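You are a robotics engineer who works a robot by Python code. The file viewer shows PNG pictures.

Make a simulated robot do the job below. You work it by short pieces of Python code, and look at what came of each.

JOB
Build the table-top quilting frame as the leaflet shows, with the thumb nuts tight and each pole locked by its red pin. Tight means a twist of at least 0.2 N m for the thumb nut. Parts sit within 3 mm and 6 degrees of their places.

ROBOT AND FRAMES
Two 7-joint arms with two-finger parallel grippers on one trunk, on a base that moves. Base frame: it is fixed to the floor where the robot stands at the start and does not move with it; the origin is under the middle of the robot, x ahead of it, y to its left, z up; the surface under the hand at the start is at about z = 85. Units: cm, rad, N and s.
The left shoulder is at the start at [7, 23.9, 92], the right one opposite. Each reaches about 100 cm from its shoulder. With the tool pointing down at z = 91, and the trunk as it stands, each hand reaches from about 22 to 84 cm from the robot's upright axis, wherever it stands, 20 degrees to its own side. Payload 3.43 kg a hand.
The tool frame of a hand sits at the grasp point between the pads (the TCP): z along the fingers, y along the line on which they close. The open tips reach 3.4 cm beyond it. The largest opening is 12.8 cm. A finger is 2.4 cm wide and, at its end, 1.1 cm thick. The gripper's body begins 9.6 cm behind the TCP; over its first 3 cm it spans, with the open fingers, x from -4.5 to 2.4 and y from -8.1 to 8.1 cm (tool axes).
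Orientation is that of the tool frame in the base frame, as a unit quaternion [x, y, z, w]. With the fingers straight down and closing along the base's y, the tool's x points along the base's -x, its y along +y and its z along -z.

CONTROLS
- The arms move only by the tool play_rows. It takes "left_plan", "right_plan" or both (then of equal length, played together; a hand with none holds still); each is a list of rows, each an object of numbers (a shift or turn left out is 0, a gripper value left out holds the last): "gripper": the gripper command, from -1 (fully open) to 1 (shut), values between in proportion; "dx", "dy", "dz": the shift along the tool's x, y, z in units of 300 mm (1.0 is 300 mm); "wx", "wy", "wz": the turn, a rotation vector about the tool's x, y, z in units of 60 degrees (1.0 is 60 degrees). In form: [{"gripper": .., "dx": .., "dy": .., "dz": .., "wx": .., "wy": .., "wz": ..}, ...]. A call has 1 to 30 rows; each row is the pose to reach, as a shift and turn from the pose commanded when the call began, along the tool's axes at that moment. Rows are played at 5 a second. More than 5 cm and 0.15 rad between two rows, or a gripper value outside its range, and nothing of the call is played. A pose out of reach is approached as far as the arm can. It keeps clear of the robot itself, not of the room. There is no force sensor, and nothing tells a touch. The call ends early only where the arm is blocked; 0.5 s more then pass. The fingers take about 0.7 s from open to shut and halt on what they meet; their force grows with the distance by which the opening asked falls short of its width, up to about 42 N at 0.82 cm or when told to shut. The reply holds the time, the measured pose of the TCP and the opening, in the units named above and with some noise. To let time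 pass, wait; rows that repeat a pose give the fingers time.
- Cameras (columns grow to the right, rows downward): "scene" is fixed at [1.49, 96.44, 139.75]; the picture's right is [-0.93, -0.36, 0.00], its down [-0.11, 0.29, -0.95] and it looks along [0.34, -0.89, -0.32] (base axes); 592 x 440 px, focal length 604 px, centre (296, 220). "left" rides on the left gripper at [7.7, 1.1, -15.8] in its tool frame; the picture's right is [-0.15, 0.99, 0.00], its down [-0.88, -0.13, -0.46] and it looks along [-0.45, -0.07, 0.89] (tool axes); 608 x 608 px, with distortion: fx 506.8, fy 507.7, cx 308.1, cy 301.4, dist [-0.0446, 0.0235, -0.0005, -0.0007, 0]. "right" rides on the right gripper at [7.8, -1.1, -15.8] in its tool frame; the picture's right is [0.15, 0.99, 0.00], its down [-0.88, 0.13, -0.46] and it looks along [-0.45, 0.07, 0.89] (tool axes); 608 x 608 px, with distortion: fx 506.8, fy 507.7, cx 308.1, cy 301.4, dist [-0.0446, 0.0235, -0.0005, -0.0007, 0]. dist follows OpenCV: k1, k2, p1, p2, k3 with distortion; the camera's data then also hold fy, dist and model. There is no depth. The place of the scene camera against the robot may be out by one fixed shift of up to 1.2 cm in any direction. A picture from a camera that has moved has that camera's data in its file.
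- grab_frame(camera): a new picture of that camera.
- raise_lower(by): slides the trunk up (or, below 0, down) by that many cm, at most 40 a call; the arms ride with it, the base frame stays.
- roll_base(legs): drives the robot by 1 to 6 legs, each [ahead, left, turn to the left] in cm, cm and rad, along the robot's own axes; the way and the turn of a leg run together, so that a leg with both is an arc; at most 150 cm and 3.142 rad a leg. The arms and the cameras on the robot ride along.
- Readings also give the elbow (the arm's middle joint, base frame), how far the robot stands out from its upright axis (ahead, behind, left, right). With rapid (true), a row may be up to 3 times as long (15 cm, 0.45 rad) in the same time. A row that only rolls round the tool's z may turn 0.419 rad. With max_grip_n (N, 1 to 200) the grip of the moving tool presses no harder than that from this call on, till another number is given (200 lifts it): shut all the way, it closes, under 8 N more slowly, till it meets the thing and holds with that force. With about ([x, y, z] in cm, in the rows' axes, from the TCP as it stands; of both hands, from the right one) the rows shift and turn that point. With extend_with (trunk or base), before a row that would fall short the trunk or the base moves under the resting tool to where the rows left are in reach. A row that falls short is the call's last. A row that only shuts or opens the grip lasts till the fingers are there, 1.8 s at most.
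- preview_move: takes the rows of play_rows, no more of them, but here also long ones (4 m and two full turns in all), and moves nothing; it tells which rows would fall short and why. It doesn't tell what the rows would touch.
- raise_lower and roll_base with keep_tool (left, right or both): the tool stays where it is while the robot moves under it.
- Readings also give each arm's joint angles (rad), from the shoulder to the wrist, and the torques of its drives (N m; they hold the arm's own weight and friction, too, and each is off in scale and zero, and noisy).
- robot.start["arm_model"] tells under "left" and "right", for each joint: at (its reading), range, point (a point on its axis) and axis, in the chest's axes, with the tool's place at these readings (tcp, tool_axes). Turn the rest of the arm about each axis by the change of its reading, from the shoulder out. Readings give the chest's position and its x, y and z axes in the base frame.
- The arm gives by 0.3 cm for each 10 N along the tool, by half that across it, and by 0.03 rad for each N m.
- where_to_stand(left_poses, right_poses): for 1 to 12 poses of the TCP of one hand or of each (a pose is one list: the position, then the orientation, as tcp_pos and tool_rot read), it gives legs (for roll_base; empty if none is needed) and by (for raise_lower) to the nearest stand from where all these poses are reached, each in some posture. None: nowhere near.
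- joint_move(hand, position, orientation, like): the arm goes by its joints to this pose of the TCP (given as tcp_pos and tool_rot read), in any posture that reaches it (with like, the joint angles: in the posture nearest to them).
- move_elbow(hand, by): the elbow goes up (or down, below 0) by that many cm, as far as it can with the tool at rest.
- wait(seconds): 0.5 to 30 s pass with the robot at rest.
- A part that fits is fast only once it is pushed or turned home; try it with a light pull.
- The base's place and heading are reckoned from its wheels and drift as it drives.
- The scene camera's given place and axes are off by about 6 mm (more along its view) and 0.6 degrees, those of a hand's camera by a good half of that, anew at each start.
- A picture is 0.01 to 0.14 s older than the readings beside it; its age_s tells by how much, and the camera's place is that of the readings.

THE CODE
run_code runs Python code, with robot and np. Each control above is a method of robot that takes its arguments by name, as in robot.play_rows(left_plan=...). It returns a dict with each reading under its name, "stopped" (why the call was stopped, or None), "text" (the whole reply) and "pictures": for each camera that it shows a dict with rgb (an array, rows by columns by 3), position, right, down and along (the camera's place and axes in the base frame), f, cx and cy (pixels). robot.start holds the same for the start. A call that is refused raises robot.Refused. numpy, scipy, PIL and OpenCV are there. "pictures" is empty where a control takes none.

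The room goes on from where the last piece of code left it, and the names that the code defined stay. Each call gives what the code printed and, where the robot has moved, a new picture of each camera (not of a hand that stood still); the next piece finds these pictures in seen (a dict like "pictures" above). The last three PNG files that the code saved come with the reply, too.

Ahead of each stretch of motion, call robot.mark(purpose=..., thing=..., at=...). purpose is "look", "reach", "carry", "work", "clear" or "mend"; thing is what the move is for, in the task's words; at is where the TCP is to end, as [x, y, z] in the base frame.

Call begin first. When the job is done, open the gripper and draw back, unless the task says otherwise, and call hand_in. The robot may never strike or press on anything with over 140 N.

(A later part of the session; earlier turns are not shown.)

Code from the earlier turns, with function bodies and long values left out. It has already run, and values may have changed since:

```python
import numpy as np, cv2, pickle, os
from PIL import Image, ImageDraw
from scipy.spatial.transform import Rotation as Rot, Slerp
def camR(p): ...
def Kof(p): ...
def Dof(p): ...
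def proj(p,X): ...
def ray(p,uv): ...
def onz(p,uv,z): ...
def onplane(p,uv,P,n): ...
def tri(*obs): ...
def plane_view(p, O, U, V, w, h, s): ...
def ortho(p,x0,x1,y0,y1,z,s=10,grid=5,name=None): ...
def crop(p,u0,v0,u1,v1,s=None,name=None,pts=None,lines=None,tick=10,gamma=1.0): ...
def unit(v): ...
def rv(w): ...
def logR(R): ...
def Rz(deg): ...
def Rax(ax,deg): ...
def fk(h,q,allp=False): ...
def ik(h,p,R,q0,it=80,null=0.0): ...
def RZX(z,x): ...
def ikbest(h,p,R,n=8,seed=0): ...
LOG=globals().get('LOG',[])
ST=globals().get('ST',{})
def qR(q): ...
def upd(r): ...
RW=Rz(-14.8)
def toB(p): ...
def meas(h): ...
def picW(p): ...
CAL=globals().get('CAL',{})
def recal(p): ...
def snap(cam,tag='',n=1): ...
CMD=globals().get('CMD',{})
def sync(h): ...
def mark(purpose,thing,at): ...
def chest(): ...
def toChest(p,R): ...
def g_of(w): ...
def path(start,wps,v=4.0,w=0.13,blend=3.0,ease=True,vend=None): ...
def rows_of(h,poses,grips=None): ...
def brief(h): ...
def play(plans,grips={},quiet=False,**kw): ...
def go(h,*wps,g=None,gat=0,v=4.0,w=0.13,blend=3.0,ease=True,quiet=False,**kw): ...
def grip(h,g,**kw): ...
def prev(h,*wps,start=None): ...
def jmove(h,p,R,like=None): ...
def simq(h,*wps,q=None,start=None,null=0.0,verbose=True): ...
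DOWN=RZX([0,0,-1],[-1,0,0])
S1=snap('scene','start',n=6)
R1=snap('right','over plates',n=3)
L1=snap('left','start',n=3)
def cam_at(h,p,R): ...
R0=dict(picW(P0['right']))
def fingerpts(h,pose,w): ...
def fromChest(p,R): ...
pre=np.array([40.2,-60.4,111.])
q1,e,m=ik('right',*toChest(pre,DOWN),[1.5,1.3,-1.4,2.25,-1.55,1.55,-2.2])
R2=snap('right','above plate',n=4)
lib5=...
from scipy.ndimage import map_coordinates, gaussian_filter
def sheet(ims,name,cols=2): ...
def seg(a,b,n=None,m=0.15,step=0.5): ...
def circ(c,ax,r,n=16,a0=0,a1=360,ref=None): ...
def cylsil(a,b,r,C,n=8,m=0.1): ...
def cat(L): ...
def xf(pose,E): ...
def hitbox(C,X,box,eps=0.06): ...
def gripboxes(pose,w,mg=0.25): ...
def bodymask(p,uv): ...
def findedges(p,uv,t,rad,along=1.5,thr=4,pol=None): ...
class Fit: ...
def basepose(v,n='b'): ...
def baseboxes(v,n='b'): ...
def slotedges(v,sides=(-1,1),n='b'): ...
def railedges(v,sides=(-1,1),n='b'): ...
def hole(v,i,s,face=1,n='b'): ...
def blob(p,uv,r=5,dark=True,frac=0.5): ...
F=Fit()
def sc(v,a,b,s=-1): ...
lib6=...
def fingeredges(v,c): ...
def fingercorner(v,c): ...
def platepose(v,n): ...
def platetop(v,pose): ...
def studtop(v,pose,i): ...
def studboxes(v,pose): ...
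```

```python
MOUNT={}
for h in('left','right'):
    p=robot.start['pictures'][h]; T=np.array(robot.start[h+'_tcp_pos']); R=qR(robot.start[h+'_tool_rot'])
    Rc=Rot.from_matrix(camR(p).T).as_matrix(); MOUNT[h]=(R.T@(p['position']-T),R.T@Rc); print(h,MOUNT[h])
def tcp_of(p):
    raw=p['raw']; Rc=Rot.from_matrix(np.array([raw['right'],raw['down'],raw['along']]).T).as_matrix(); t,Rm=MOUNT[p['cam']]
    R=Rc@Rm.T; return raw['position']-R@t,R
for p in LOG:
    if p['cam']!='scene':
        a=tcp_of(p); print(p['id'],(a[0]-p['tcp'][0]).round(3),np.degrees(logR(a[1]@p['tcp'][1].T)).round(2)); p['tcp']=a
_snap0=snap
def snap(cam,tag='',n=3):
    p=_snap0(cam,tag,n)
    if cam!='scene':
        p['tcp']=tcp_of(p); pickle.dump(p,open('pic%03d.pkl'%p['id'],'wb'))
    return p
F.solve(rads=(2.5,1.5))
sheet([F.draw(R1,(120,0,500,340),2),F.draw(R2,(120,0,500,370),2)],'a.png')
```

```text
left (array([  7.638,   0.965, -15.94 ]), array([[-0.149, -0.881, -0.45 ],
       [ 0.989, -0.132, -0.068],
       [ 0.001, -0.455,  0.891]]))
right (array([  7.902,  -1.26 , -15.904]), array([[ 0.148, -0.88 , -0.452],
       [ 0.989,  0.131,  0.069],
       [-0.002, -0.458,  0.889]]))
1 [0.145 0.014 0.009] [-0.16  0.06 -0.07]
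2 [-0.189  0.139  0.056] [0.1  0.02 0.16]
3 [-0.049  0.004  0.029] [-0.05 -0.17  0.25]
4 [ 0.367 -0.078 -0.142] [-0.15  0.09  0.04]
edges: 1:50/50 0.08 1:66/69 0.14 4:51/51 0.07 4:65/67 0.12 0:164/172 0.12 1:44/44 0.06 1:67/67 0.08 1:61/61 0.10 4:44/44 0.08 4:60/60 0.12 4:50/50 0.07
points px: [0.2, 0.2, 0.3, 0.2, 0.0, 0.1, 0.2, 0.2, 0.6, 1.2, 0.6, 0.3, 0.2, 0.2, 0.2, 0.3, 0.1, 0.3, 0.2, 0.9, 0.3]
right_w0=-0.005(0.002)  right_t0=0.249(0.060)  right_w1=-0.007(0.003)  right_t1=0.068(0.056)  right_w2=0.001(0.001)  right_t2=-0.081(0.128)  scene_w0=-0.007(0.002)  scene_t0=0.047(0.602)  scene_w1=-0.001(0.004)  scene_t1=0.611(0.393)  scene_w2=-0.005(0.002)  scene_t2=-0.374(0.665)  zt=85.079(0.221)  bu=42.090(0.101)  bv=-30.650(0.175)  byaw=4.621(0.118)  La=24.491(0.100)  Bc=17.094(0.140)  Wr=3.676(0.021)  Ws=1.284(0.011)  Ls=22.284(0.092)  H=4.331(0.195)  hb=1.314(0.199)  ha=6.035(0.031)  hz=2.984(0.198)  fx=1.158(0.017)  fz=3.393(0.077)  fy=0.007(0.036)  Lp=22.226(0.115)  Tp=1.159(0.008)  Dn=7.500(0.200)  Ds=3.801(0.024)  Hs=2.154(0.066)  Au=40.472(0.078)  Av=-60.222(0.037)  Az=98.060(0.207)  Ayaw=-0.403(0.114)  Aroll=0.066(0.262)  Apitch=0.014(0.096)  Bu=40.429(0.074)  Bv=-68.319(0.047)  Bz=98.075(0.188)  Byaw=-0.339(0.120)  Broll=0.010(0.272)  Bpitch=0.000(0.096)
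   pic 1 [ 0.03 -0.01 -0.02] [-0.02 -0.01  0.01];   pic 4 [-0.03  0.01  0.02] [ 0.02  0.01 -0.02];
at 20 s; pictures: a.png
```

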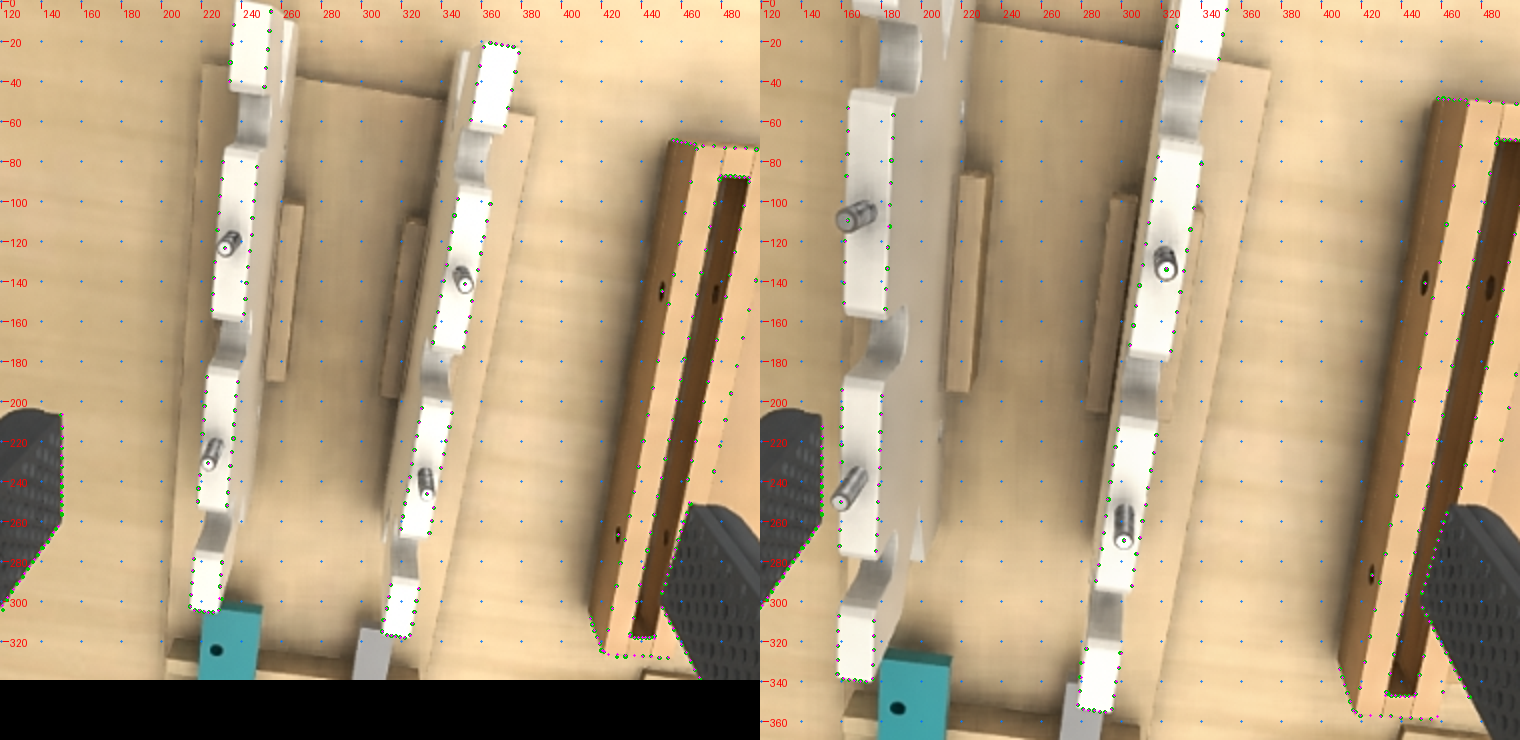

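```python
print({k:v for k,v in seen['scene'].items() if k!='rgb'}, seen.keys())
for i in range(4):
    r=upd(robot.wait(seconds=0.5))
    for h in('right','left'):
        p=robot.grab_frame(camera=h)['pictures'][h]; T=np.array(r[h+'_tcp_pos']); R=qR(r[h+'_tool_rot'])
        Tm,Rm=fromChest(*fk(h,r[h+'_joint angles']))
        print(h,T,r[h+'_tool_rot'],p['position'],p['along'],'mount',R.T@(p['position']-T),'fk',toB(Tm)-T)
    print(r['chest position'],r['robot x, y, heading'],r['right_joint angles'],r['right_joint torques'])
```

```text
{'position': array([  1.49,  96.44, 139.75]), 'right': array([-0.934, -0.356,  0.   ]), 'down': array([-0.112,  0.294, -0.949]), 'along': array([ 0.338, -0.887, -0.315]), 'f': 604.4, 'cx': 296.0, 'cy': 220.0, 'age_s': 0.09} dict_keys(['scene', 'right', 'left'])
right [ 23.37 -68.63 111.02] [0.13, 0.991, 0.001, -0.002] [ 15.84 -67.99 126.83] [ 0.45  -0.049 -0.892] mount [  7.507  -1.301 -15.78 ] fk [-0.074  0.163  0.149]
left [ 53.23  -5.7  118.64] [0.05, 0.916, -0.08, 0.39] [ 36.7   -1.56 123.76] [ 0.93  -0.243 -0.275] mount [  7.841   0.97  -15.943] fk [-0.304  0.152  0.082]
[-8.66, -18.84, 126.37] [-8.78, -18.41, -0.26] [1.513, 1.288, -1.241, 2.208, -1.417, 1.799, -2.21] [13.75, 0.65, 9.28, -1.48, 0.1, 0.04, -0.05]
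right [ 23.37 -68.63 111.02] [0.13, 0.991, 0.001, -0.002] [ 15.84 -67.99 126.83] [ 0.45  -0.05  -0.892] mount [  7.507  -1.301 -15.78 ] fk [-0.074  0.163  0.149]
left [ 53.23  -5.7  118.64] [0.05, 0.916, -0.08, 0.39] [ 36.7   -1.56 123.76] [ 0.93  -0.243 -0.275] mount [  7.841   0.97  -15.943] fk [-0.304  0.152  0.082]
[-8.66, -18.84, 126.37] [-8.78, -18.41, -0.26] [1.513, 1.288, -1.241, 2.208, -1.417, 1.799, -2.21] [13.93, 0.64, 9.85, -1.22, 0.09, 0.05, 0.06]
right [ 23.37 -68.63 111.02] [0.13, 0.991, 0.001, -0.002] [ 15.84 -67.99 126.83] [ 0.45  -0.05  -0.892] mount [  7.507  -1.301 -15.78 ] fk [-0.074  0.163  0.149]
left [ 53.23  -5.7  118.65] [0.05, 0.916, -0.08, 0.39] [ 36.7   -1.56 123.76] [ 0.93  -0.243 -0.275] mount [  7.848   0.971 -15.936] fk [-0.304  0.152  0.072]
[-8.66, -18.84, 126.37] [-8.78, -18.41, -0.26] [1.513, 1.288, -1.241, 2.208, -1.417, 1.799, -2.21] [13.88, -0.16, 9.52, -1.54, 0.1, -0.04, 0.02]
right [ 23.37 -68.63 111.02] [0.13, 0.991, 0.001, -0.002] [ 15.84 -67.99 126.83] [ 0.45  -0.049 -0.892] mount [  7.507  -1.301 -15.78 ] fk [-0.074  0.163  0.149]
left [ 53.23  -5.7  118.64] [0.05, 0.916, -0.08, 0.39] [ 36.7   -1.56 123.76] [ 0.93  -0.243 -0.275] mount [  7.841   0.97  -15.943] fk [-0.304  0.152  0.082]
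[-8.66, -18.84, 126.37] [-8.78, -18.41, -0.26] [1.513, 1.288, -1.241, 2.208, -1.417, 1.799, -2.21] [14.02, 0.56, 9.36, -1.57, 0.1, 0.05, 0.04]
at 22 s; pictures: scene
```

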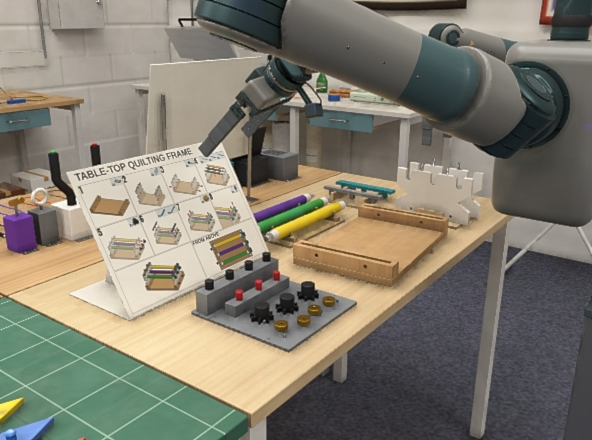

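```python
import copy
sv=dict(F.v); sp=dict(F.prior)
for i in range(3): F.prior[f'p4_t{i}']=(0,0.5); F.prior[f'p4_w{i}']=(0,0.01)
F.prior['Lp']=(22.0,0.02)
F.solve(rads=(1.5,1.5))
c1=F.cam(1,F.v); c4=F.cam(4,F.v)
print('fit',c4['tcp'][0]-c1['tcp'][0],np.degrees(logR(c4['tcp'][1]@c1['tcp'][1].T)))
def rd(p): h=p['cam']; return RW.T@np.array(p['st'][h+'_tcp_pos']),RW.T@qR(p['st'][h+'_tool_rot'])
print('cam',R2['tcp'][0]-R1['tcp'][0],np.degrees(logR(R2['tcp'][1]@R1['tcp'][1].T)))
print('read',rd(R2)[0]-rd(R1)[0],np.degrees(logR(rd(R2)[1]@rd(R1)[1].T)))
print([F.sd[f'p4_t{i}'] for i in range(3)],np.degrees([F.sd[f'p4_w{i}'] for i in range(3)]))
```

```text
edges: 1:50/50 0.07 1:66/69 0.12 4:51/51 0.07 4:65/67 0.12 0:164/173 0.12 1:44/44 0.08 1:67/67 0.08 1:61/61 0.09 4:44/44 0.10 4:60/60 0.10 4:51/51 0.06
points px: [0.1, 0.2, 0.3, 0.2, 0.0, 0.1, 0.1, 0.2, 0.7, 1.2, 0.6, 0.4, 0.3, 0.3, 0.1, 0.2, 0.0, 0.3, 0.3, 1.1, 0.3]
right_w0=-0.002(0.002)  right_t0=0.196(0.067)  right_w1=-0.004(0.003)  right_t1=0.105(0.062)  right_w2=0.000(0.001)  right_t2=-0.030(0.127)  scene_w0=-0.006(0.002)  scene_t0=0.071(0.608)  scene_w1=0.000(0.004)  scene_t1=0.533(0.395)  scene_w2=-0.006(0.002)  scene_t2=0.080(0.659)  zt=85.251(0.222)  bu=41.897(0.118)  bv=-30.681(0.183)  byaw=4.642(0.128)  La=24.357(0.095)  Bc=17.092(0.140)  Wr=3.659(0.020)  Ws=1.278(0.011)  Ls=22.156(0.088)  H=4.421(0.196)  hb=1.414(0.199)  ha=6.001(0.030)  hz=3.081(0.198)  fx=1.157(0.016)  fz=3.407(0.077)  fy=-0.003(0.036)  Lp=22.000(0.020)  Tp=1.149(0.006)  Dn=7.500(0.200)  Ds=3.763(0.017)  Hs=2.142(0.064)  Au=40.301(0.075)  Av=-60.208(0.054)  Az=98.381(0.138)  Ayaw=-0.368(0.125)  Aroll=0.086(0.264)  Apitch=0.008(0.096)  Bu=40.257(0.080)  Bv=-68.230(0.055)  Bz=98.403(0.153)  Byaw=-0.281(0.130)  Broll=0.022(0.272)  Bpitch=0.004(0.095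)
   pic 1 [ 0. -0. -0.] [-0.  0. -0.];   pic 4 [-0.15  0.03  0.14] [-0.01 -0.09 -0.06];
fit [ 1.463  2.424 -8.329] [-0.012  0.062  0.051]
cam [ 1.613  2.395 -8.471] [-0.007  0.149  0.11 ]
read [ 1.391  2.488 -8.32 ] [-0.015  0.114  0.   ]
[np.float64(0.05709198700855151), np.float64(0.0430325500733251), np.float64(0.046180572423102306)] [0.079 0.103 0.057]
at 22 s; pictures: none, as the robot has not moved
```

```python
lib7 = r'''
def rd(p): h=p['cam']; return RW.T@np.array(p['st'][h+'_tcp_pos']),RW.T@qR(p['st'][h+'_tool_rot'])
def rebase(p,a=0.15,b=0.4):
    if 'given' not in p: p['given']={k:np.array(p['raw'][k]) for k in('position','right','down','along')}
    g=p['given']; t,Rm=MOUNT[p['cam']]; Rc=Rot.from_matrix(np.array([g['right'],g['down'],g['along']]).T).as_matrix()@Rm.T
    T,R=rd(p); p['camtcp']=(g['position']-Rc@t,Rc)
    T=T+a*(p['camtcp'][0]-T); R=rv(b*logR(Rc@R.T))@R
    p['tcp']=(T,R); Rr=R@Rm; p['raw']=dict(position=T+R@t,right=Rr[:,0],down=Rr[:,1],along=Rr[:,2]); return recal(p)
def snap(cam,tag='',n=3):
    p=_snap0(cam,tag,n)
    if cam!='scene':
        p['cmd']=CMD[cam]; rebase(p); pickle.dump(p,open('pic%03d.pkl'%p['id'],'wb'))
    return p
'''
open('lib7.py','w').write(lib7); exec(lib7)
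MOUNT['right']=(np.array([7.8,-1.1,-15.8]),MOUNT['right'][1]); MOUNT['left']=(np.array([7.7,1.1,-15.8]),MOUNT['left'][1])
for p in LOG:
    if p['cam']!='scene': rebase(p); print(p['id'],p['camtcp'][0]-rd(p)[0])
for k in(1,4):
    for i in range(3): F.prior[f'p{k}_t{i}']=(0,0.05); F.prior[f'p{k}_w{i}']=(0,0.0015); F.v[f'p{k}_t{i}']=0; F.v[f'p{k}_w{i}']=0
F.prior['Lp']=(22,0.1)
F.solve(rads=(0,0,2,1.5))
F.keepcal('right'); F.keepcal('scene')
crop(S1,385,150,490,230,s=12,name='a.png',tick=5)
```

```text
1 [ 0.043 -0.145  0.114]
2 [-0.095  0.024  0.196]
3 [-0.095 -0.121  0.183]
4 [ 0.266 -0.238 -0.037]
edges: 1:50/50 0.07 1:66/69 0.12 4:51/51 0.07 4:65/67 0.13 0:164/173 0.12 1:44/44 0.09 1:67/67 0.08 1:61/61 0.09 4:44/44 0.10 4:60/60 0.11 4:51/51 0.06
points px: [0.1, 0.2, 0.3, 0.2, 0.0, 0.1, 0.1, 0.2, 0.7, 1.2, 0.6, 0.4, 0.3, 0.3, 0.2, 0.2, 0.1, 0.3, 0.3, 1.0, 0.3]
right_w0=-0.002(0.002)  right_t0=0.059(0.064)  right_w1=-0.004(0.003)  right_t1=0.053(0.059)  right_w2=0.000(0.001)  right_t2=-0.158(0.127)  scene_w0=-0.006(0.002)  scene_t0=0.215(0.608)  scene_w1=0.000(0.004)  scene_t1=0.592(0.395)  scene_w2=-0.006(0.002)  scene_t2=-0.033(0.669)  zt=85.245(0.222)  bu=41.722(0.109)  bv=-30.649(0.179)  byaw=4.656(0.129)  La=24.358(0.099)  Bc=17.094(0.140)  Wr=3.660(0.021)  Ws=1.279(0.011)  Ls=22.156(0.092)  H=4.417(0.196)  hb=1.411(0.199)  ha=6.000(0.031)  hz=3.078(0.198)  fx=1.157(0.017)  fz=3.410(0.077)  fy=-0.009(0.036)  Lp=22.014(0.082)  Tp=1.150(0.007)  Dn=7.500(0.200)  Ds=3.764(0.021)  Hs=2.154(0.064)  Au=40.146(0.076)  Av=-60.191(0.048)  Az=98.335(0.176)  Ayaw=-0.347(0.126)  Aroll=0.105(0.264)  Apitch=0.007(0.095)  Bu=40.104(0.077)  Bv=-68.220(0.053)  Bz=98.350(0.173)  Byaw=-0.250(0.131)  Broll=0.027(0.272)  Bpitch=0.006(0.095)
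   pic 1 [-0.01  0.02 -0.01] [-0.    0.03 -0.01];   pic 4 [ 0.02 -0.02  0.01] [-0.01 -0.03 -0.  ];
at 22 s; pictures: a.png
```

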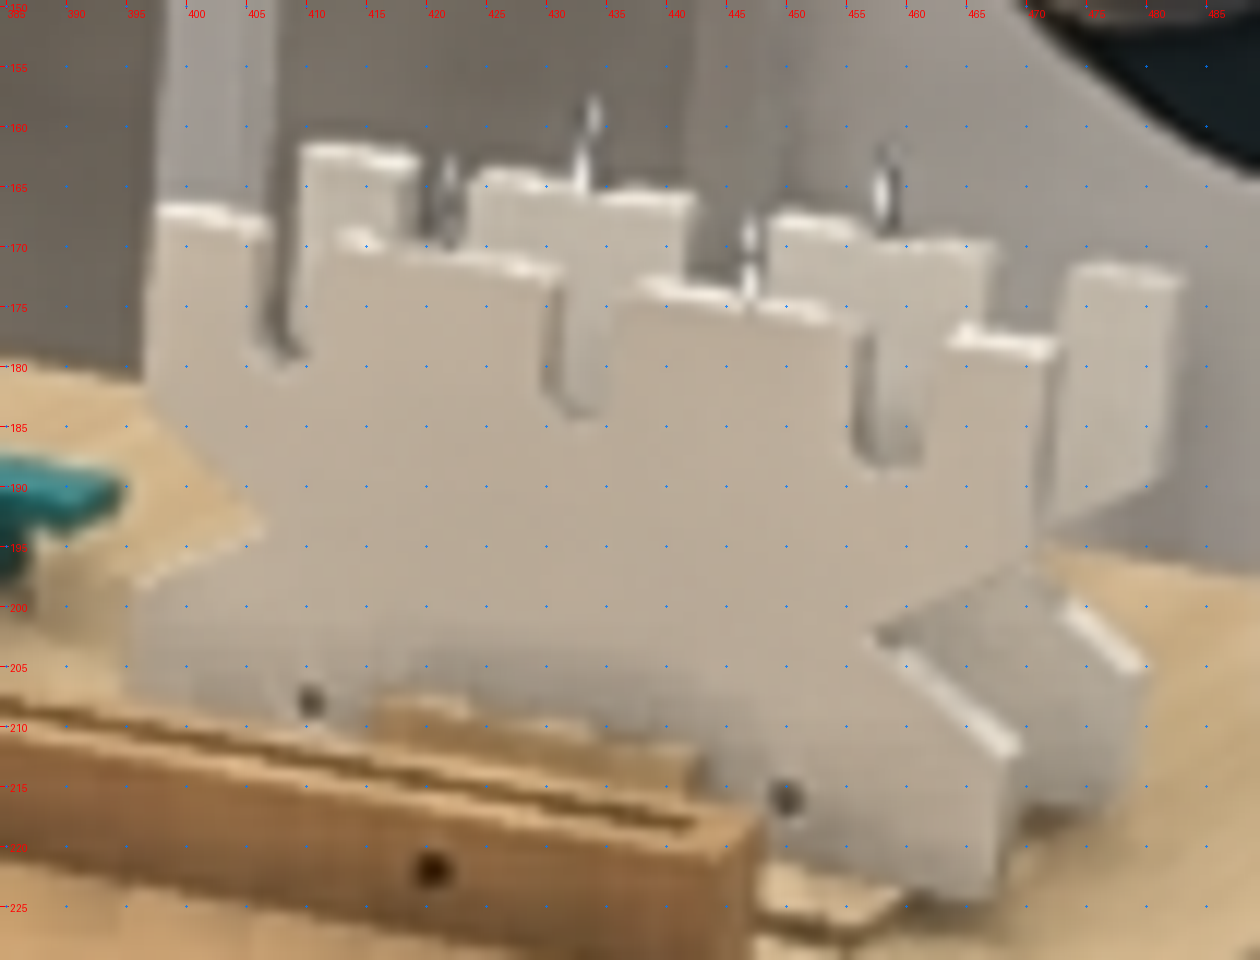

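```python
print(onplane(S1,[(397,167.5),(471.5,179),(396.3,182),(406.5,193.5),(395.5,198.5),(394.7,207),(467.3,224.8),(468,212.7),(457,202),(470,197),(410.3,208),(450,216),(432.5,184.2),(458,188.3)],[40,-59.6,0],[0,1,0])-[40.14,0,0])
gp=np.array([40.14,-60.19,94.0]); Rg=Rz(-0.3)@DOWN
ps=path(CMD['right'],[(gp+[0,0,9],Rg),(gp,Rg)],v=2.2,blend=2)
play({'right':ps},{'right':[g_of(4.0)]})
R3=snap('right','at plate')
```

```text
[[ 10.926 -59.6    98.277]
 [-10.913 -59.6    98.379]
 [ 10.868 -59.6    94.014]
 [  7.456 -59.6    91.174]
 [ 10.801 -59.6    89.082]
 [ 10.89  -59.6    86.484]
 [-11.047 -59.6    85.556]
 [-10.899 -59.6    88.985]
 [ -7.57  -59.6    91.394]
 [-11.006 -59.6    93.423]
 [  5.975 -59.6    87.111]
 [ -5.971 -59.6    87.068]
 [ -0.141 -59.6    95.176]
 [ -7.485 -59.6    95.242]]
right t=24.0 tcp [ 40.32 -60.08  94.  ] err [0.18 0.11 0.  ] [0.17 0.48 0.17] width 4.0 q [ 1.2   1.29 -1.41  2.2  -1.77  1.47 -2.23] stopped None
at 24 s; pictures: scene, right
```

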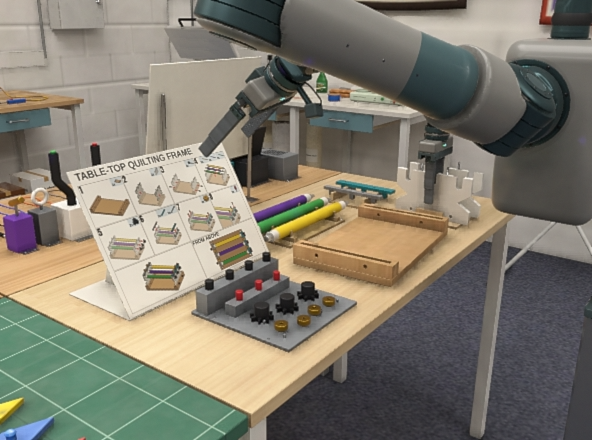

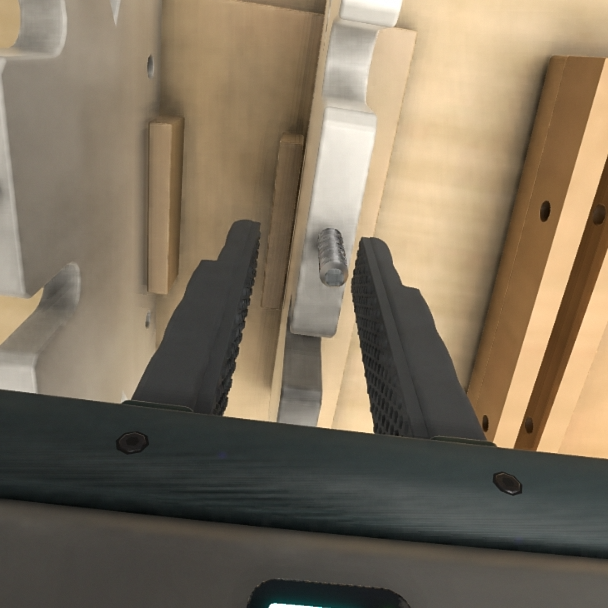

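```python
def report(F,p):
    c=F.cam(p['id'],F.v); T,R=c['tcp']
    for n,(t,r) in(('read',rd(p)),('cam',p['camtcp']),('cmd',p.get('cmd',rd(p)))):
        print('  pic',p['id'],n,'- fit:',(t-T).round(2),np.degrees(logR(r@R.T)).round(2))
p=R3
F.pic(p,st=0.2,sr=0.008)
F.point(p,lambda v,c:hole(v,-1,-1),blob(p,(545.5,211),12),0.5)
F.point(p,lambda v,c:studtop(v,platepose(v,'A'),-1),(335,276),1.5)
F.solve(rads=(0,),show=[])
F.edges(p,fingeredges,mg=None,sig=0.8)
F.edges(p,lambda v,c:slotedges(v,(-1,))); F.edges(p,lambda v,c:railedges(v),lambda v,c:baseboxes(v),sig=0.7)
for n in'AB': F.edges(p,lambda v,c,n=n:platetop(v,platepose(v,n)),lambda v,c,n=n:studboxes(v,platepose(v,n)),sig=1.0)
F.solve(rads=(4,3,2))
for p in(R1,R2,R3): report(F,p)
print([round(F.sd[f'p5_t{i}'],3) for i in range(3)],np.degrees([F.sd[f'p5_w{i}'] for i in range(3)]))
F.draw(R3,(0,0,608,460),2).save('a.png')
```

```text
edges: 1:50/50 0.07 1:66/69 0.13 4:51/51 0.07 4:65/67 0.13 0:164/173 0.13 1:44/44 0.09 1:67/67 0.08 1:61/61 0.09 4:44/44 0.11 4:60/60 0.11 4:51/51 0.06
points px: [0.1, 0.2, 0.3, 0.2, 0.1, 0.1, 0.2, 0.2, 0.7, 1.2, 0.6, 0.4, 0.3, 0.3, 0.2, 0.2, 0.1, 0.3, 0.2, 0.8, 0.3, 0.0, 0.3]

   pic 1 [-0.01  0.02 -0.01] [-0.    0.03 -0.01];   pic 4 [ 0.03 -0.02  0.01] [-0.01 -0.03 -0.  ];   pic 5 [-0.23 -0.1  -0.12] [ 0.03 -0.18  0.03];
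edges: 1:50/50 0.07 1:66/69 0.13 4:51/51 0.06 4:65/67 0.12 0:165/172 0.12 1:44/44 0.10 1:67/67 0.08 1:61/61 0.09 4:44/44 0.13 4:59/59 0.11 4:51/51 0.07 5:44/44 0.38 5:24/24 0.05 5:22/23 0.10 5:20/20 0.28 5:11/11 0.13
points px: [0.1, 0.1, 0.2, 0.1, 0.0, 0.1, 0.2, 0.2, 0.7, 1.2, 0.7, 0.5, 0.4, 0.3, 0.2, 0.3, 0.1, 0.3, 0.2, 0.8, 0.4, 0.2, 1.3]
right_w0=-0.002(0.002)  right_t0=0.007(0.044)  right_w1=-0.002(0.002)  right_t1=0.052(0.056)  right_w2=0.000(0.001)  right_t2=-0.275(0.074)  scene_w0=-0.006(0.002)  scene_t0=0.303(0.591)  scene_w1=-0.000(0.003)  scene_t1=0.546(0.386)  scene_w2=-0.007(0.002)  scene_t2=-0.186(0.626)  zt=85.344(0.212)  bu=41.628(0.090)  bv=-30.598(0.169)  byaw=4.740(0.108)  La=24.342(0.092)  Bc=17.122(0.139)  Wr=3.666(0.018)  Ws=1.281(0.009)  Ls=22.141(0.085)  H=4.479(0.192)  hb=1.468(0.196)  ha=5.995(0.026)  hz=3.133(0.194)  fx=1.162(0.015)  fz=3.425(0.076)  fy=0.031(0.008)  Lp=22.002(0.075)  Tp=1.151(0.007)  Dn=7.500(0.200)  Ds=3.759(0.019)  Hs=2.177(0.058)  Au=40.096(0.059)  Av=-60.179(0.044)  Az=98.474(0.142)  Ayaw=-0.267(0.105)  Aroll=0.086(0.259)  Apitch=0.018(0.094)  Bu=40.074(0.062)  Bv=-68.206(0.048)  Bz=98.442(0.140)  Byaw=-0.172(0.109)  Broll=0.032(0.268)  Bpitch=-0.028(0.092)
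   pic 1 [-0.01  0.01 -0.01] [-0.01  0.03 -0.01];   pic 4 [ 0.03 -0.01  0.01] [-0.01 -0.02 -0.01];   pic 5 [-0.22 -0.05 -0.13] [-0.13 -0.12  0.  ];
  pic 1 read - fit: [-0.    0.01 -0.01] [ 0.07 -0.06  0.04]
  pic 1 cam - fit: [ 0.04 -0.13  0.1 ] [-0.09  0.   -0.03]
  pic 1 cmd - fit: [-0.    0.01 -0.01] [ 0.07 -0.06  0.04]
  pic 4 read - fit: [-0.07  0.05 -0.  ] [ 0.07 -0.01 -0.01]
  pic 4 cam - fit: [ 0.2  -0.19 -0.04] [-0.08  0.08  0.03]
  pic 4 cmd - fit: [-0.07  0.05 -0.  ] [ 0.07 -0.01 -0.01]
  pic 5 read - fit: [0.23 0.11 0.13] [0.14 0.16 0.02]
  pic 5 cam - fit: [ 0.17 -0.25  0.1 ] [ 0.11  0.06 -0.03]
  pic 5 cmd - fit: [0.06 0.   0.13] [-0.03 -0.33 -0.15]
[np.float64(0.059), np.float64(0.053), np.float64(0.076)] [0.138 0.13  0.092]
at 24 s; pictures: a.png
```

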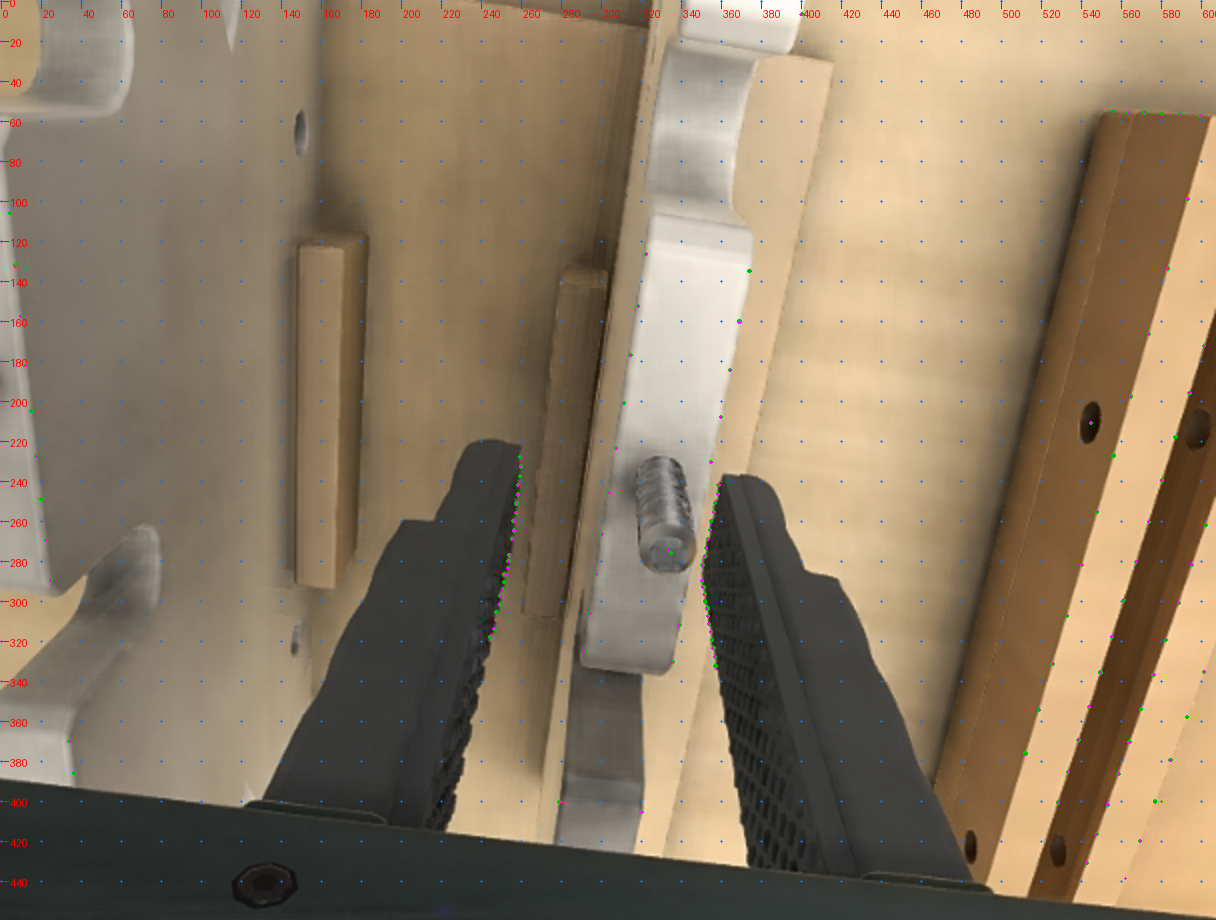

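```python
F.keepcal('right'); F.keepcal('scene')
grip('right',1.0)
R4=snap('right','plate gripped')
for n,a,b in[('pin4',(319,168),(209,281.3)),('pin3',(252.5,160.5),(229.5,271.3)),('pin2',(184,153.5),(248.7,262.2)),('pin1',(115,145.5),(266.3,254)),('red3',(292.5,101),(239,291.3)),('red2',(223.5,92.5),(258.5,281.3)),('red1',(155,85.5),(276.2,272.2)),('wheel3',(299,28),(261.7,304.7))]:
    print(n,tri((L1,a),(S1,b)))
sheet([crop(L1,80,0,380,200,s=4),crop(S1,185,245,365,360,s=6)],'a.png',1)
```

```text
right t=24.8 tcp [ 40.22 -59.95  93.99] err [ 0.08  0.24 -0.01] [-0.26  0.2   0.17] width 1.18 q [ 1.2   1.29 -1.41  2.21 -1.78  1.48 -2.22] stopped None
pin4 (array([51.083, 18.189, 91.417]), array([3. , 1.4]))
pin3 (array([51.023, 12.44 , 91.466]), array([3.1, 1.3]))
pin2 (array([51.032,  6.559, 91.41 ]), array([3.1, 1.2]))
pin1 (array([51.012,  0.683, 91.31 ]), array([2.3, 0.9]))
red3 (array([46.064, 15.389, 89.649]), array([3.2, 1.4]))
red2 (array([46.015,  9.532, 89.577]), array([2.8, 1.1]))
red1 (array([46.051,  3.724, 89.466]), array([2.6, 1. ]))
wheel3 (array([40.489, 15.417, 88.488]), array([3. , 1.2]))
at 25 s; pictures: scene, right, a.png
```

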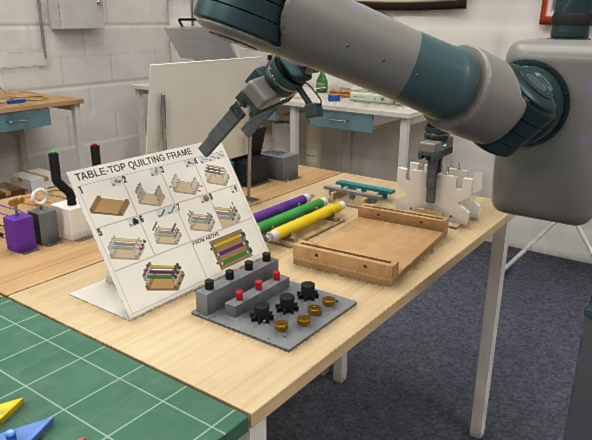

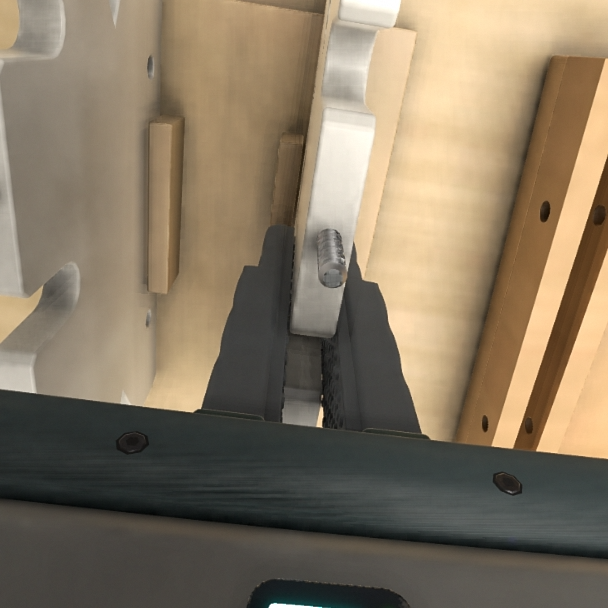

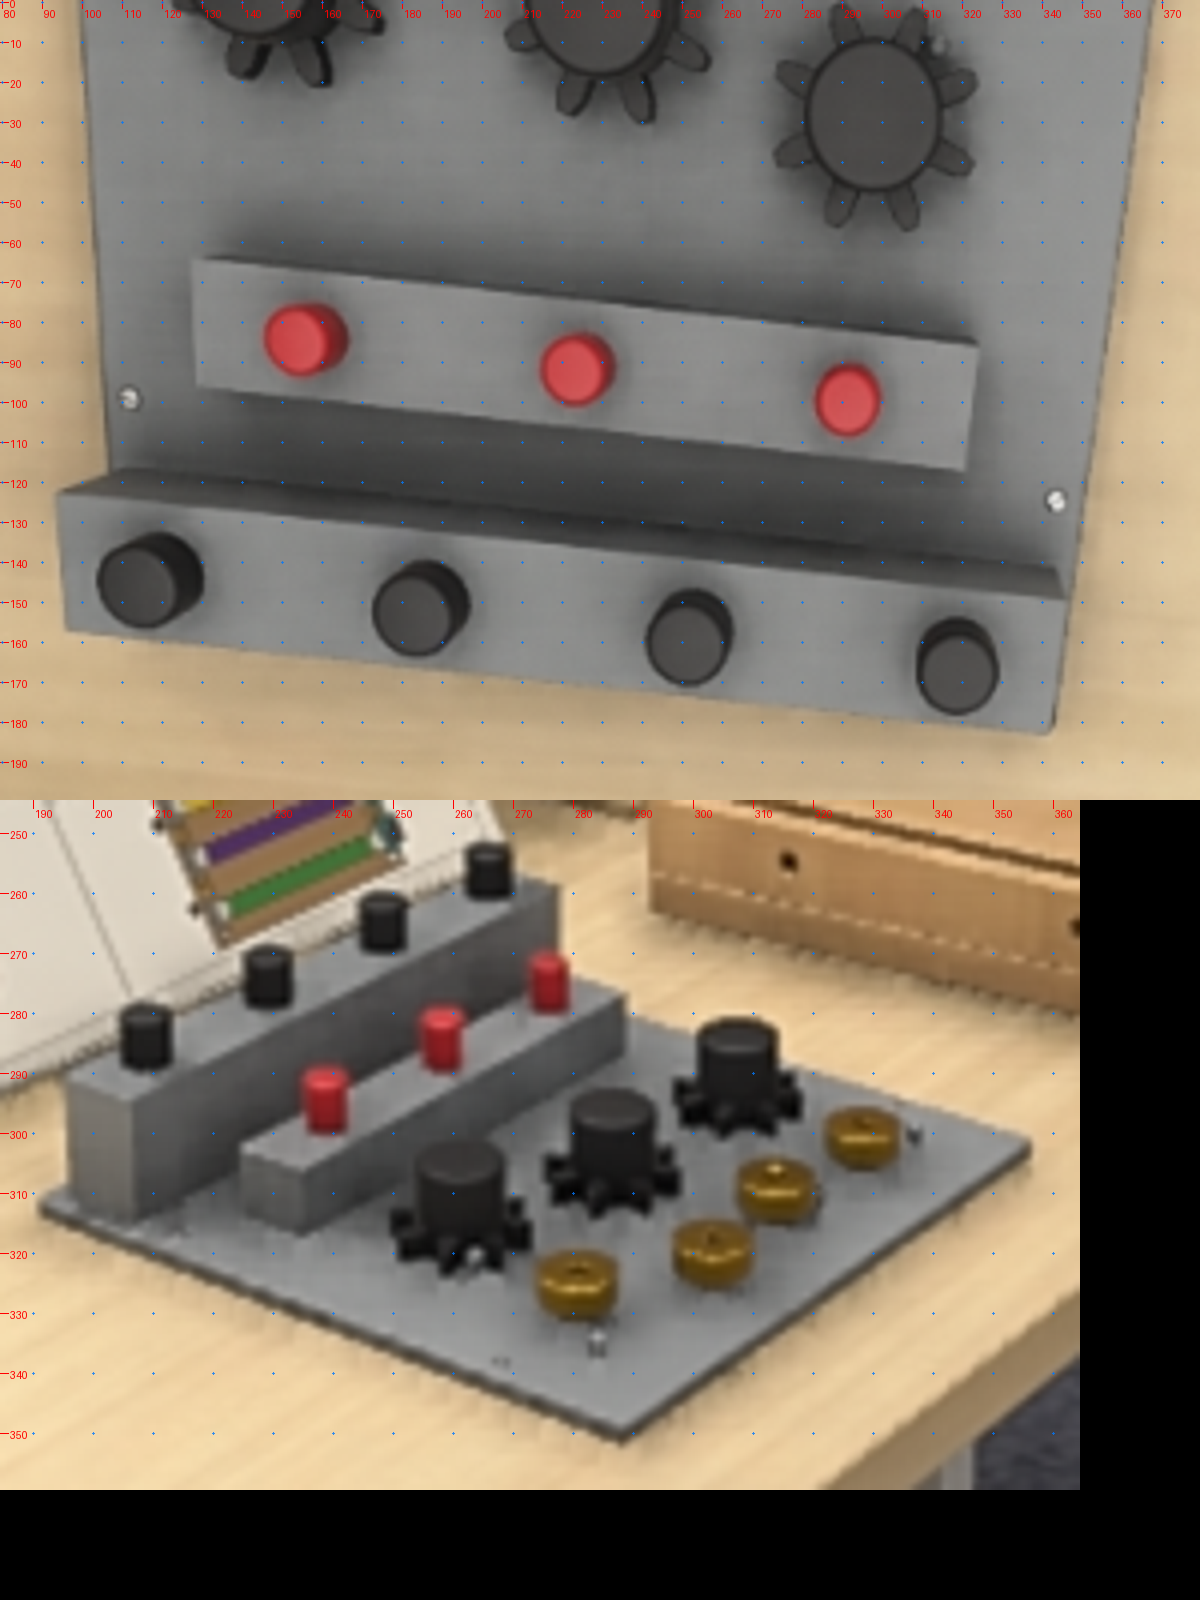

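```python
def plan(h,*wps,**kw): return path(CMD[h],wps,**kw)
gp=CMD['right'][0].copy(); Rg=CMD['right'][1].copy()
Rb=Rz(4.74)@DOWN
RPICK_L=RZX([1,0,-1],[-1,0,-1])
a=plan('right',(gp+[0,0,3.2],Rg),v=1.6,ease=False)
b=path(a[-1][:2],[(gp+[0,0,7.5],Rg),([40.5,-30,101.5],Rb),([40.6,-18.5,100.3],Rb)],v=3.5,blend=2.5)
l=plan('left',([45,18.2,104],RPICK_L),v=1.3)
simq('left',([45,18.2,104],RPICK_L),([49.45,18.2,93.25],RPICK_L))
mark('carry','side plate',[40.2,-13.5,95])
play({'right':a+b,'left':l})
R5=snap('right','beside left slot'); L3=snap('left','before pins')
```

```text
sim left [ 1.65  1.29 -2.27  2.34 -2.86  0.96 -1.52] margin 0.00 end 0.00 err 3.65 elbow [ 18.  44. 126.]
right t=26.8 tcp [ 40.3  -48.86 101.72] err [ -0.3  -30.36   1.42] [ 0.    0.   -3.15] width 1.18 q [ 1.35  1.04 -1.34  2.33 -1.62  1.68 -1.9 ] stopped None
left t=26.8 tcp [ 50.26  11.56 113.68] err [ 5.26 -6.64  9.68] [-3.81 -1.05  3.85] width 12.8 q [ 2.19  1.18 -2.16  2.52 -2.26  1.22 -1.56] stopped None
at 27 s; pictures: scene, right, left
```

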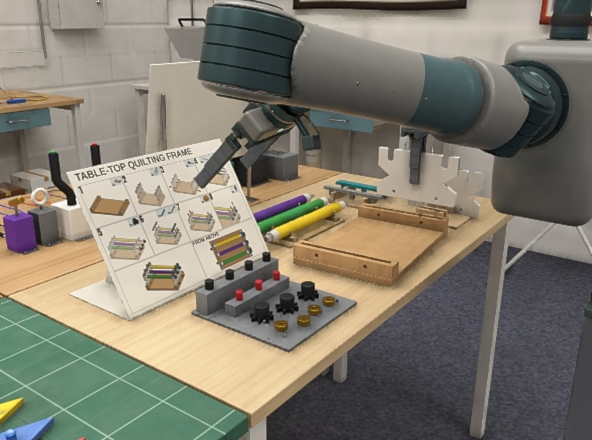

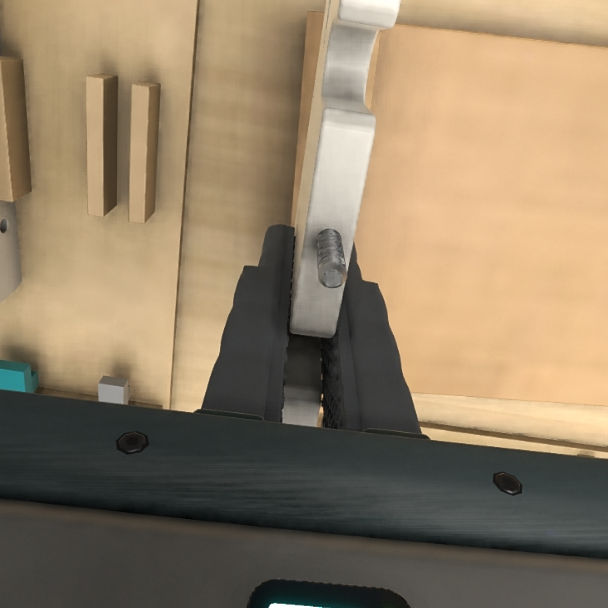

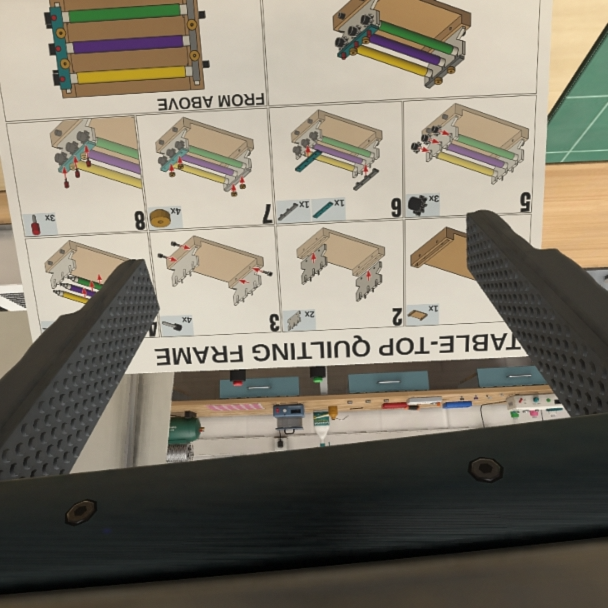

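```python
print(ST['last']); print([k for k in ST.keys()])
r=robot.preview_move(right_plan=[dict(dy=0.1)]); print({k:v for k,v in r.items() if k!='pictures'})
```

```text
time_s: 26.8
left_tcp_pos: [51.55, -1.66, 113.68]
left_tool_rot: [0.075, 0.917, -0.068, 0.385]
left_width: 12.8
left_joint angles: [2.189, 1.183, -2.161, 2.517, -2.265, 1.222, -1.559]
left_joint torques: [16.73, -7.05, 7.99, -0.6, -0.91, -0.07, -0.08]
left_elbow: [29.64, 35.82, 135.91]
left hand out of reach, approached as far as the arm can: row 7 (row 7: joint 4 at its end (1 is at the shoulder); short by 1.3 cm and 0.017 rad)
right_tcp_pos: [26.48, -57.53, 101.72]
right_tool_rot: [0.115, 0.993, 0.0, 0.0]
right_width: 1.18
right_joint angles: [1.353, 1.044, -1.337, 2.328, -1.623, 1.679, -1.902]
right_joint torques: [17.29, 2.48, 10.06, 0.36, 0.07, -0.03, -0.01]
right_elbow: [5.22, -83.8, 122.06]
left joints allow a turn about the tool's z of: [1.571, -4.712]
right joints allow a turn about the tool's z of: [4.887, -1.047]
trunk travel left (down, up): [-74.4, 19.6]
robot x, y, heading: [-8.77, -18.41, -0.261]
stands out: [57.8, 29.9, 70.0, 66.7]
chest position: [-8.57, -18.81, 126.51]
chest axes: [[0.9661, -0.258, -0.0034], [0.258, 0.9661, 0.0], [0.0033, -0.0009, 1.0]]
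['stopped', 'time_s', 'left_tcp_pos', 'left_tool_rot', 'left_width', 'left_joint angles', 'left_joint torques', 'left_elbow', 'right_tcp_pos', 'right_tool_rot', 'right_width', 'right_joint angles', 'right_joint torques', 'right_elbow', 'trunk travel left (down, up)', 'robot x, y, heading', 'stands out', 'chest position', 'chest axes', 'arm_model', "left joints allow a turn about the tool's z of", 'last', "right joints allow a turn about the tool's z of", 'left hand out of reach, approached as far as the arm can']
{'stopped': None, 'text': 'every row is in reach', 'every row is in reach': ''}
at 27 s; pictures: scene
```

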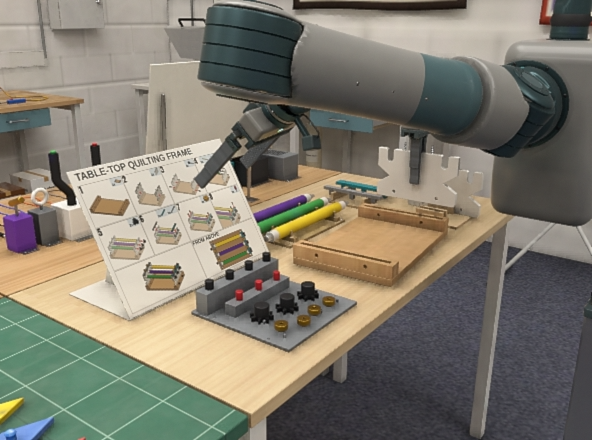

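```python
print((a+b)[6][0],meas('right')[0]); CMD['right']=((a+b)[6][0].copy(),(a+b)[6][1].copy()); sync('left')
lib8 = r'''
def check(plans):
    n=max(len(v) for v in plans.values()); idx=sorted(set(int(round(k)) for k in np.linspace(0,n-1,min(n,30))))
    args={h+'_plan':rows_of(h,[v[min(k,len(v)-1)] for k in idx]) for h,v in plans.items()}
    t=robot.preview_move(**args)['text']; return t
def play(plans,grips={},quiet=False,pre=True,**kw):
    n=max(len(v) for v in plans.values())
    plans={h:list(v)+[v[-1]]*(n-len(v)) for h,v in plans.items()}
    grips={h:list(v)+[None]*(n-len(v)) for h,v in grips.items() if v is not None}
    if pre and n>1:
        t=check(plans)
        if 'fall short' in t: raise RuntimeError('preview: '+t)
    i=0
    while i<n:
        j=min(n,i+30)
        for h in plans:
            for k in range(i,j):
                if np.linalg.norm(logR(CMD[h][1].T@plans[h][k][1]))>3.05: j=k; break
        args={h+'_plan':rows_of(h,plans[h][i:j],grips[h][i:j] if h in grips else None) for h in plans}
        r=upd(robot.play_rows(**args,**kw)); ST['last']=r['text']
        for h in plans: CMD[h]=(np.array(plans[h][j-1][0]),np.array(plans[h][j-1][1]))
        if r['stopped'] or 'out of reach' in r['text'] or 'short' in r['text']:
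            print('STOPPED',r['text'])
            for h in plans: sync(h)
            raise RuntimeError('stopped: '+str(r['stopped']))
        i=j
    if not quiet:
        for h in plans: brief(h)
    return r
def plan(h,*wps,**kw): return path(CMD[h],wps,**kw)
def Rpick(az,tilt=45):
    hh=np.array([np.cos(np.radians(az)),np.sin(np.radians(az)),0]); t=np.radians(tilt); Z=np.array([0,0,1.])
    return RZX(hh*np.sin(t)-Z*np.cos(t),-hh*np.cos(t)-Z*np.sin(t))
def Rins(az,tilt=45):
    # same grasp, with the part's axis (down at the pick) now level along az
    hh=np.array([np.cos(np.radians(az)),np.sin(np.radians(az)),0]); t=np.radians(90-tilt); Z=np.array([0,0,1.])
    return RZX(hh*np.sin(t)-Z*np.cos(t),hh*np.cos(t)+Z*np.sin(t))
def rebase(p,a=0.25,b=0.35,c=0.35):
    if 'given' not in p: p['given']={k:np.array(p['raw'][k]) for k in('position','right','down','along')}
    g=p['given']; t,Rm=MOUNT[p['cam']]; Rc=Rot.from_matrix(np.array([g['right'],g['down'],g['along']]).T).as_matrix()@Rm.T
    T,R=rd(p); p['camtcp']=(g['position']-Rc@t,Rc); cm=p.get('cmd',(T,R))
    if np.linalg.norm(cm[0]-T)>0.6: cm=(T,R)
    T=T+a*(p['camtcp'][0]-T)+c*(cm[0]-T); R=rv(b*logR(Rc@R.T)+0.15*logR(cm[1]@R.T))@R
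    p['tcp']=(T,R); Rr=R@Rm; p['raw']=dict(position=T+R@t,right=Rr[:,0],down=Rr[:,1],along=Rr[:,2]); return recal(p)
'''
open('lib8.py','w').write(lib8); exec(lib8)
for az in(-20,-35,-50,-70,-90):
    R=Rpick(az); T=np.array([51,18.2,90])-R@[1.2,0,3.4]; Ri=Rins(-85.3); Ti=np.array([46.04,-11.2,88.45])-Ri@[1.2,0,3.4]
    print('az',az); q=simq('left',(T-R[:,2]*9,R),(T,R),(T+[0,0,6],R)); simq('left',(Ti+[0,6,6],Ri),(Ti,Ri),q=q,start=(T+[0,0,6],R))
    prev('left',(T-R[:,2]*9,R),(T,R),(T+[0,0,6],R),(Ti+[0,6,6],Ri),(Ti,Ri),(Ti+[-12,-1,0],Ri))
```

```text
[ 40.275 -48.838 101.5  ] [ 40.297 -48.857 101.72 ]
az -20
sim left [ 2.13  1.45 -2.52  2.29 -2.43  0.61 -2.23] margin 0.00 end 0.04 err 0.93 elbow [ 11.  46. 128.]
sim left [ 1.67  0.82 -2.33  2.05 -1.17  0.21 -0.82] margin 0.06 end 0.23 err 0.00 elbow [ 34.  33. 127.]
left hand would fall short: row 1 (row 1: joint 4 at its end (1 is at the shoulder); short by 10.0 cm and 0.227 rad; another posture of the arm reaches the last pose; with extend_with the robot looks for a place from which the rows are in reach)
az -35
sim left [ 1.95  1.5  -2.3   2.16 -1.85  0.49 -3.  ] margin 0.00 end 0.00 err 5.50 elbow [  9.  46. 126.]
sim left [ 1.64  0.84 -2.28  2.05 -1.24  0.24 -0.76] margin 0.19 end 0.28 err 0.00 elbow [ 34.  34. 126.]
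left hand would fall short: row 12, 13 (row 12: joint 1, 2, 7 at its end (1 is at the shoulder); short by 2.8 cm and 0.017 rad; another posture of the arm reaches the last pose; with extend_with the robot looks for a place from which the rows are in reach)
az -50
sim left [ 1.25  1.49 -1.54  2.02 -1.31  0.61 -3.  ] margin 0.00 end 0.00 err 31.42 elbow [ 10.  46. 125.]
sim left [ 0.96  0.96 -1.36  2.05 -1.6   0.77 -0.6 ] margin 0.00 end 0.46 err 15.10 elbow [ 26.  37. 111.]
left hand would fall short: row 13, 14 (row 13: joint 1, 2 at its end (1 is at the shoulder); short by 2.9 cm and 0.017 rad; another posture of the arm reaches the last pose; with extend_with the robot looks for a place from which the rows are in reach)
az -70
sim left [ 0.29  0.86  0.11  1.8  -1.54  1.65 -3.  ] margin 0.00 end 0.00 err 42.67 elbow [ 15.  36. 101.]
sim left [ 0.32  0.52 -0.33  2.05 -1.87  1.55 -0.73] margin 0.00 end 0.46 err 26.26 elbow [18. 24. 92.]
left hand would fall short: row 3, 4, 5, 6, 7, 8 (row 3: joint 3, 7 at its end (1 is at the shoulder); short by 5.3 cm and 0.349 rad; another posture of the arm reaches the last pose; with extend_with the robot looks for a place from which the rows are in reach)
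az -90
sim left [ 0.5   0.72  0.1   1.58 -1.57  2.01 -3.  ] margin 0.00 end 0.00 err 44.48 elbow [ 21.  32. 100.]
sim left [ 0.33  0.54 -0.36  2.05 -1.86  1.52 -0.73] margin 0.00 end 0.46 err 92.01 elbow [18. 25. 92.]
left hand would fall short: row 3, 4, 5, 6, 7, 8, 9, 10, 11, 12 (row 3: joint 3, 7 at its end (1 is at the shoulder); short by 4.3 cm and 0.349 rad; another posture of the arm reaches the last pose; with extend_with the robot looks for a place from which the rows are in reach)
at 27 s; pictures: scene
```

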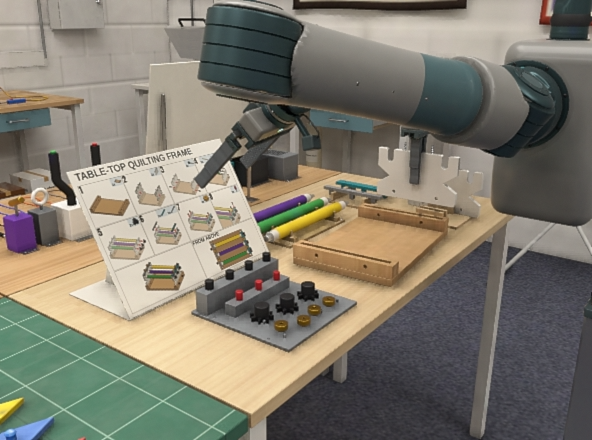

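```python
mark('carry','side plate',[40.2,-13.5,95])
go('right',([40.6,-18.0,100.3],Rb),v=3.5)
R6=snap('right','beside left slot')
```

```text
right t=30.3 tcp [ 40.59 -17.99 100.33] err [-0.01  0.01  0.03] [-0.04  0.23 -0.15] width 1.18 q [ 1.39  0.24 -1.44  2.06 -1.69  1.73 -1.42] stopped None
at 30 s; pictures: scene, right
```

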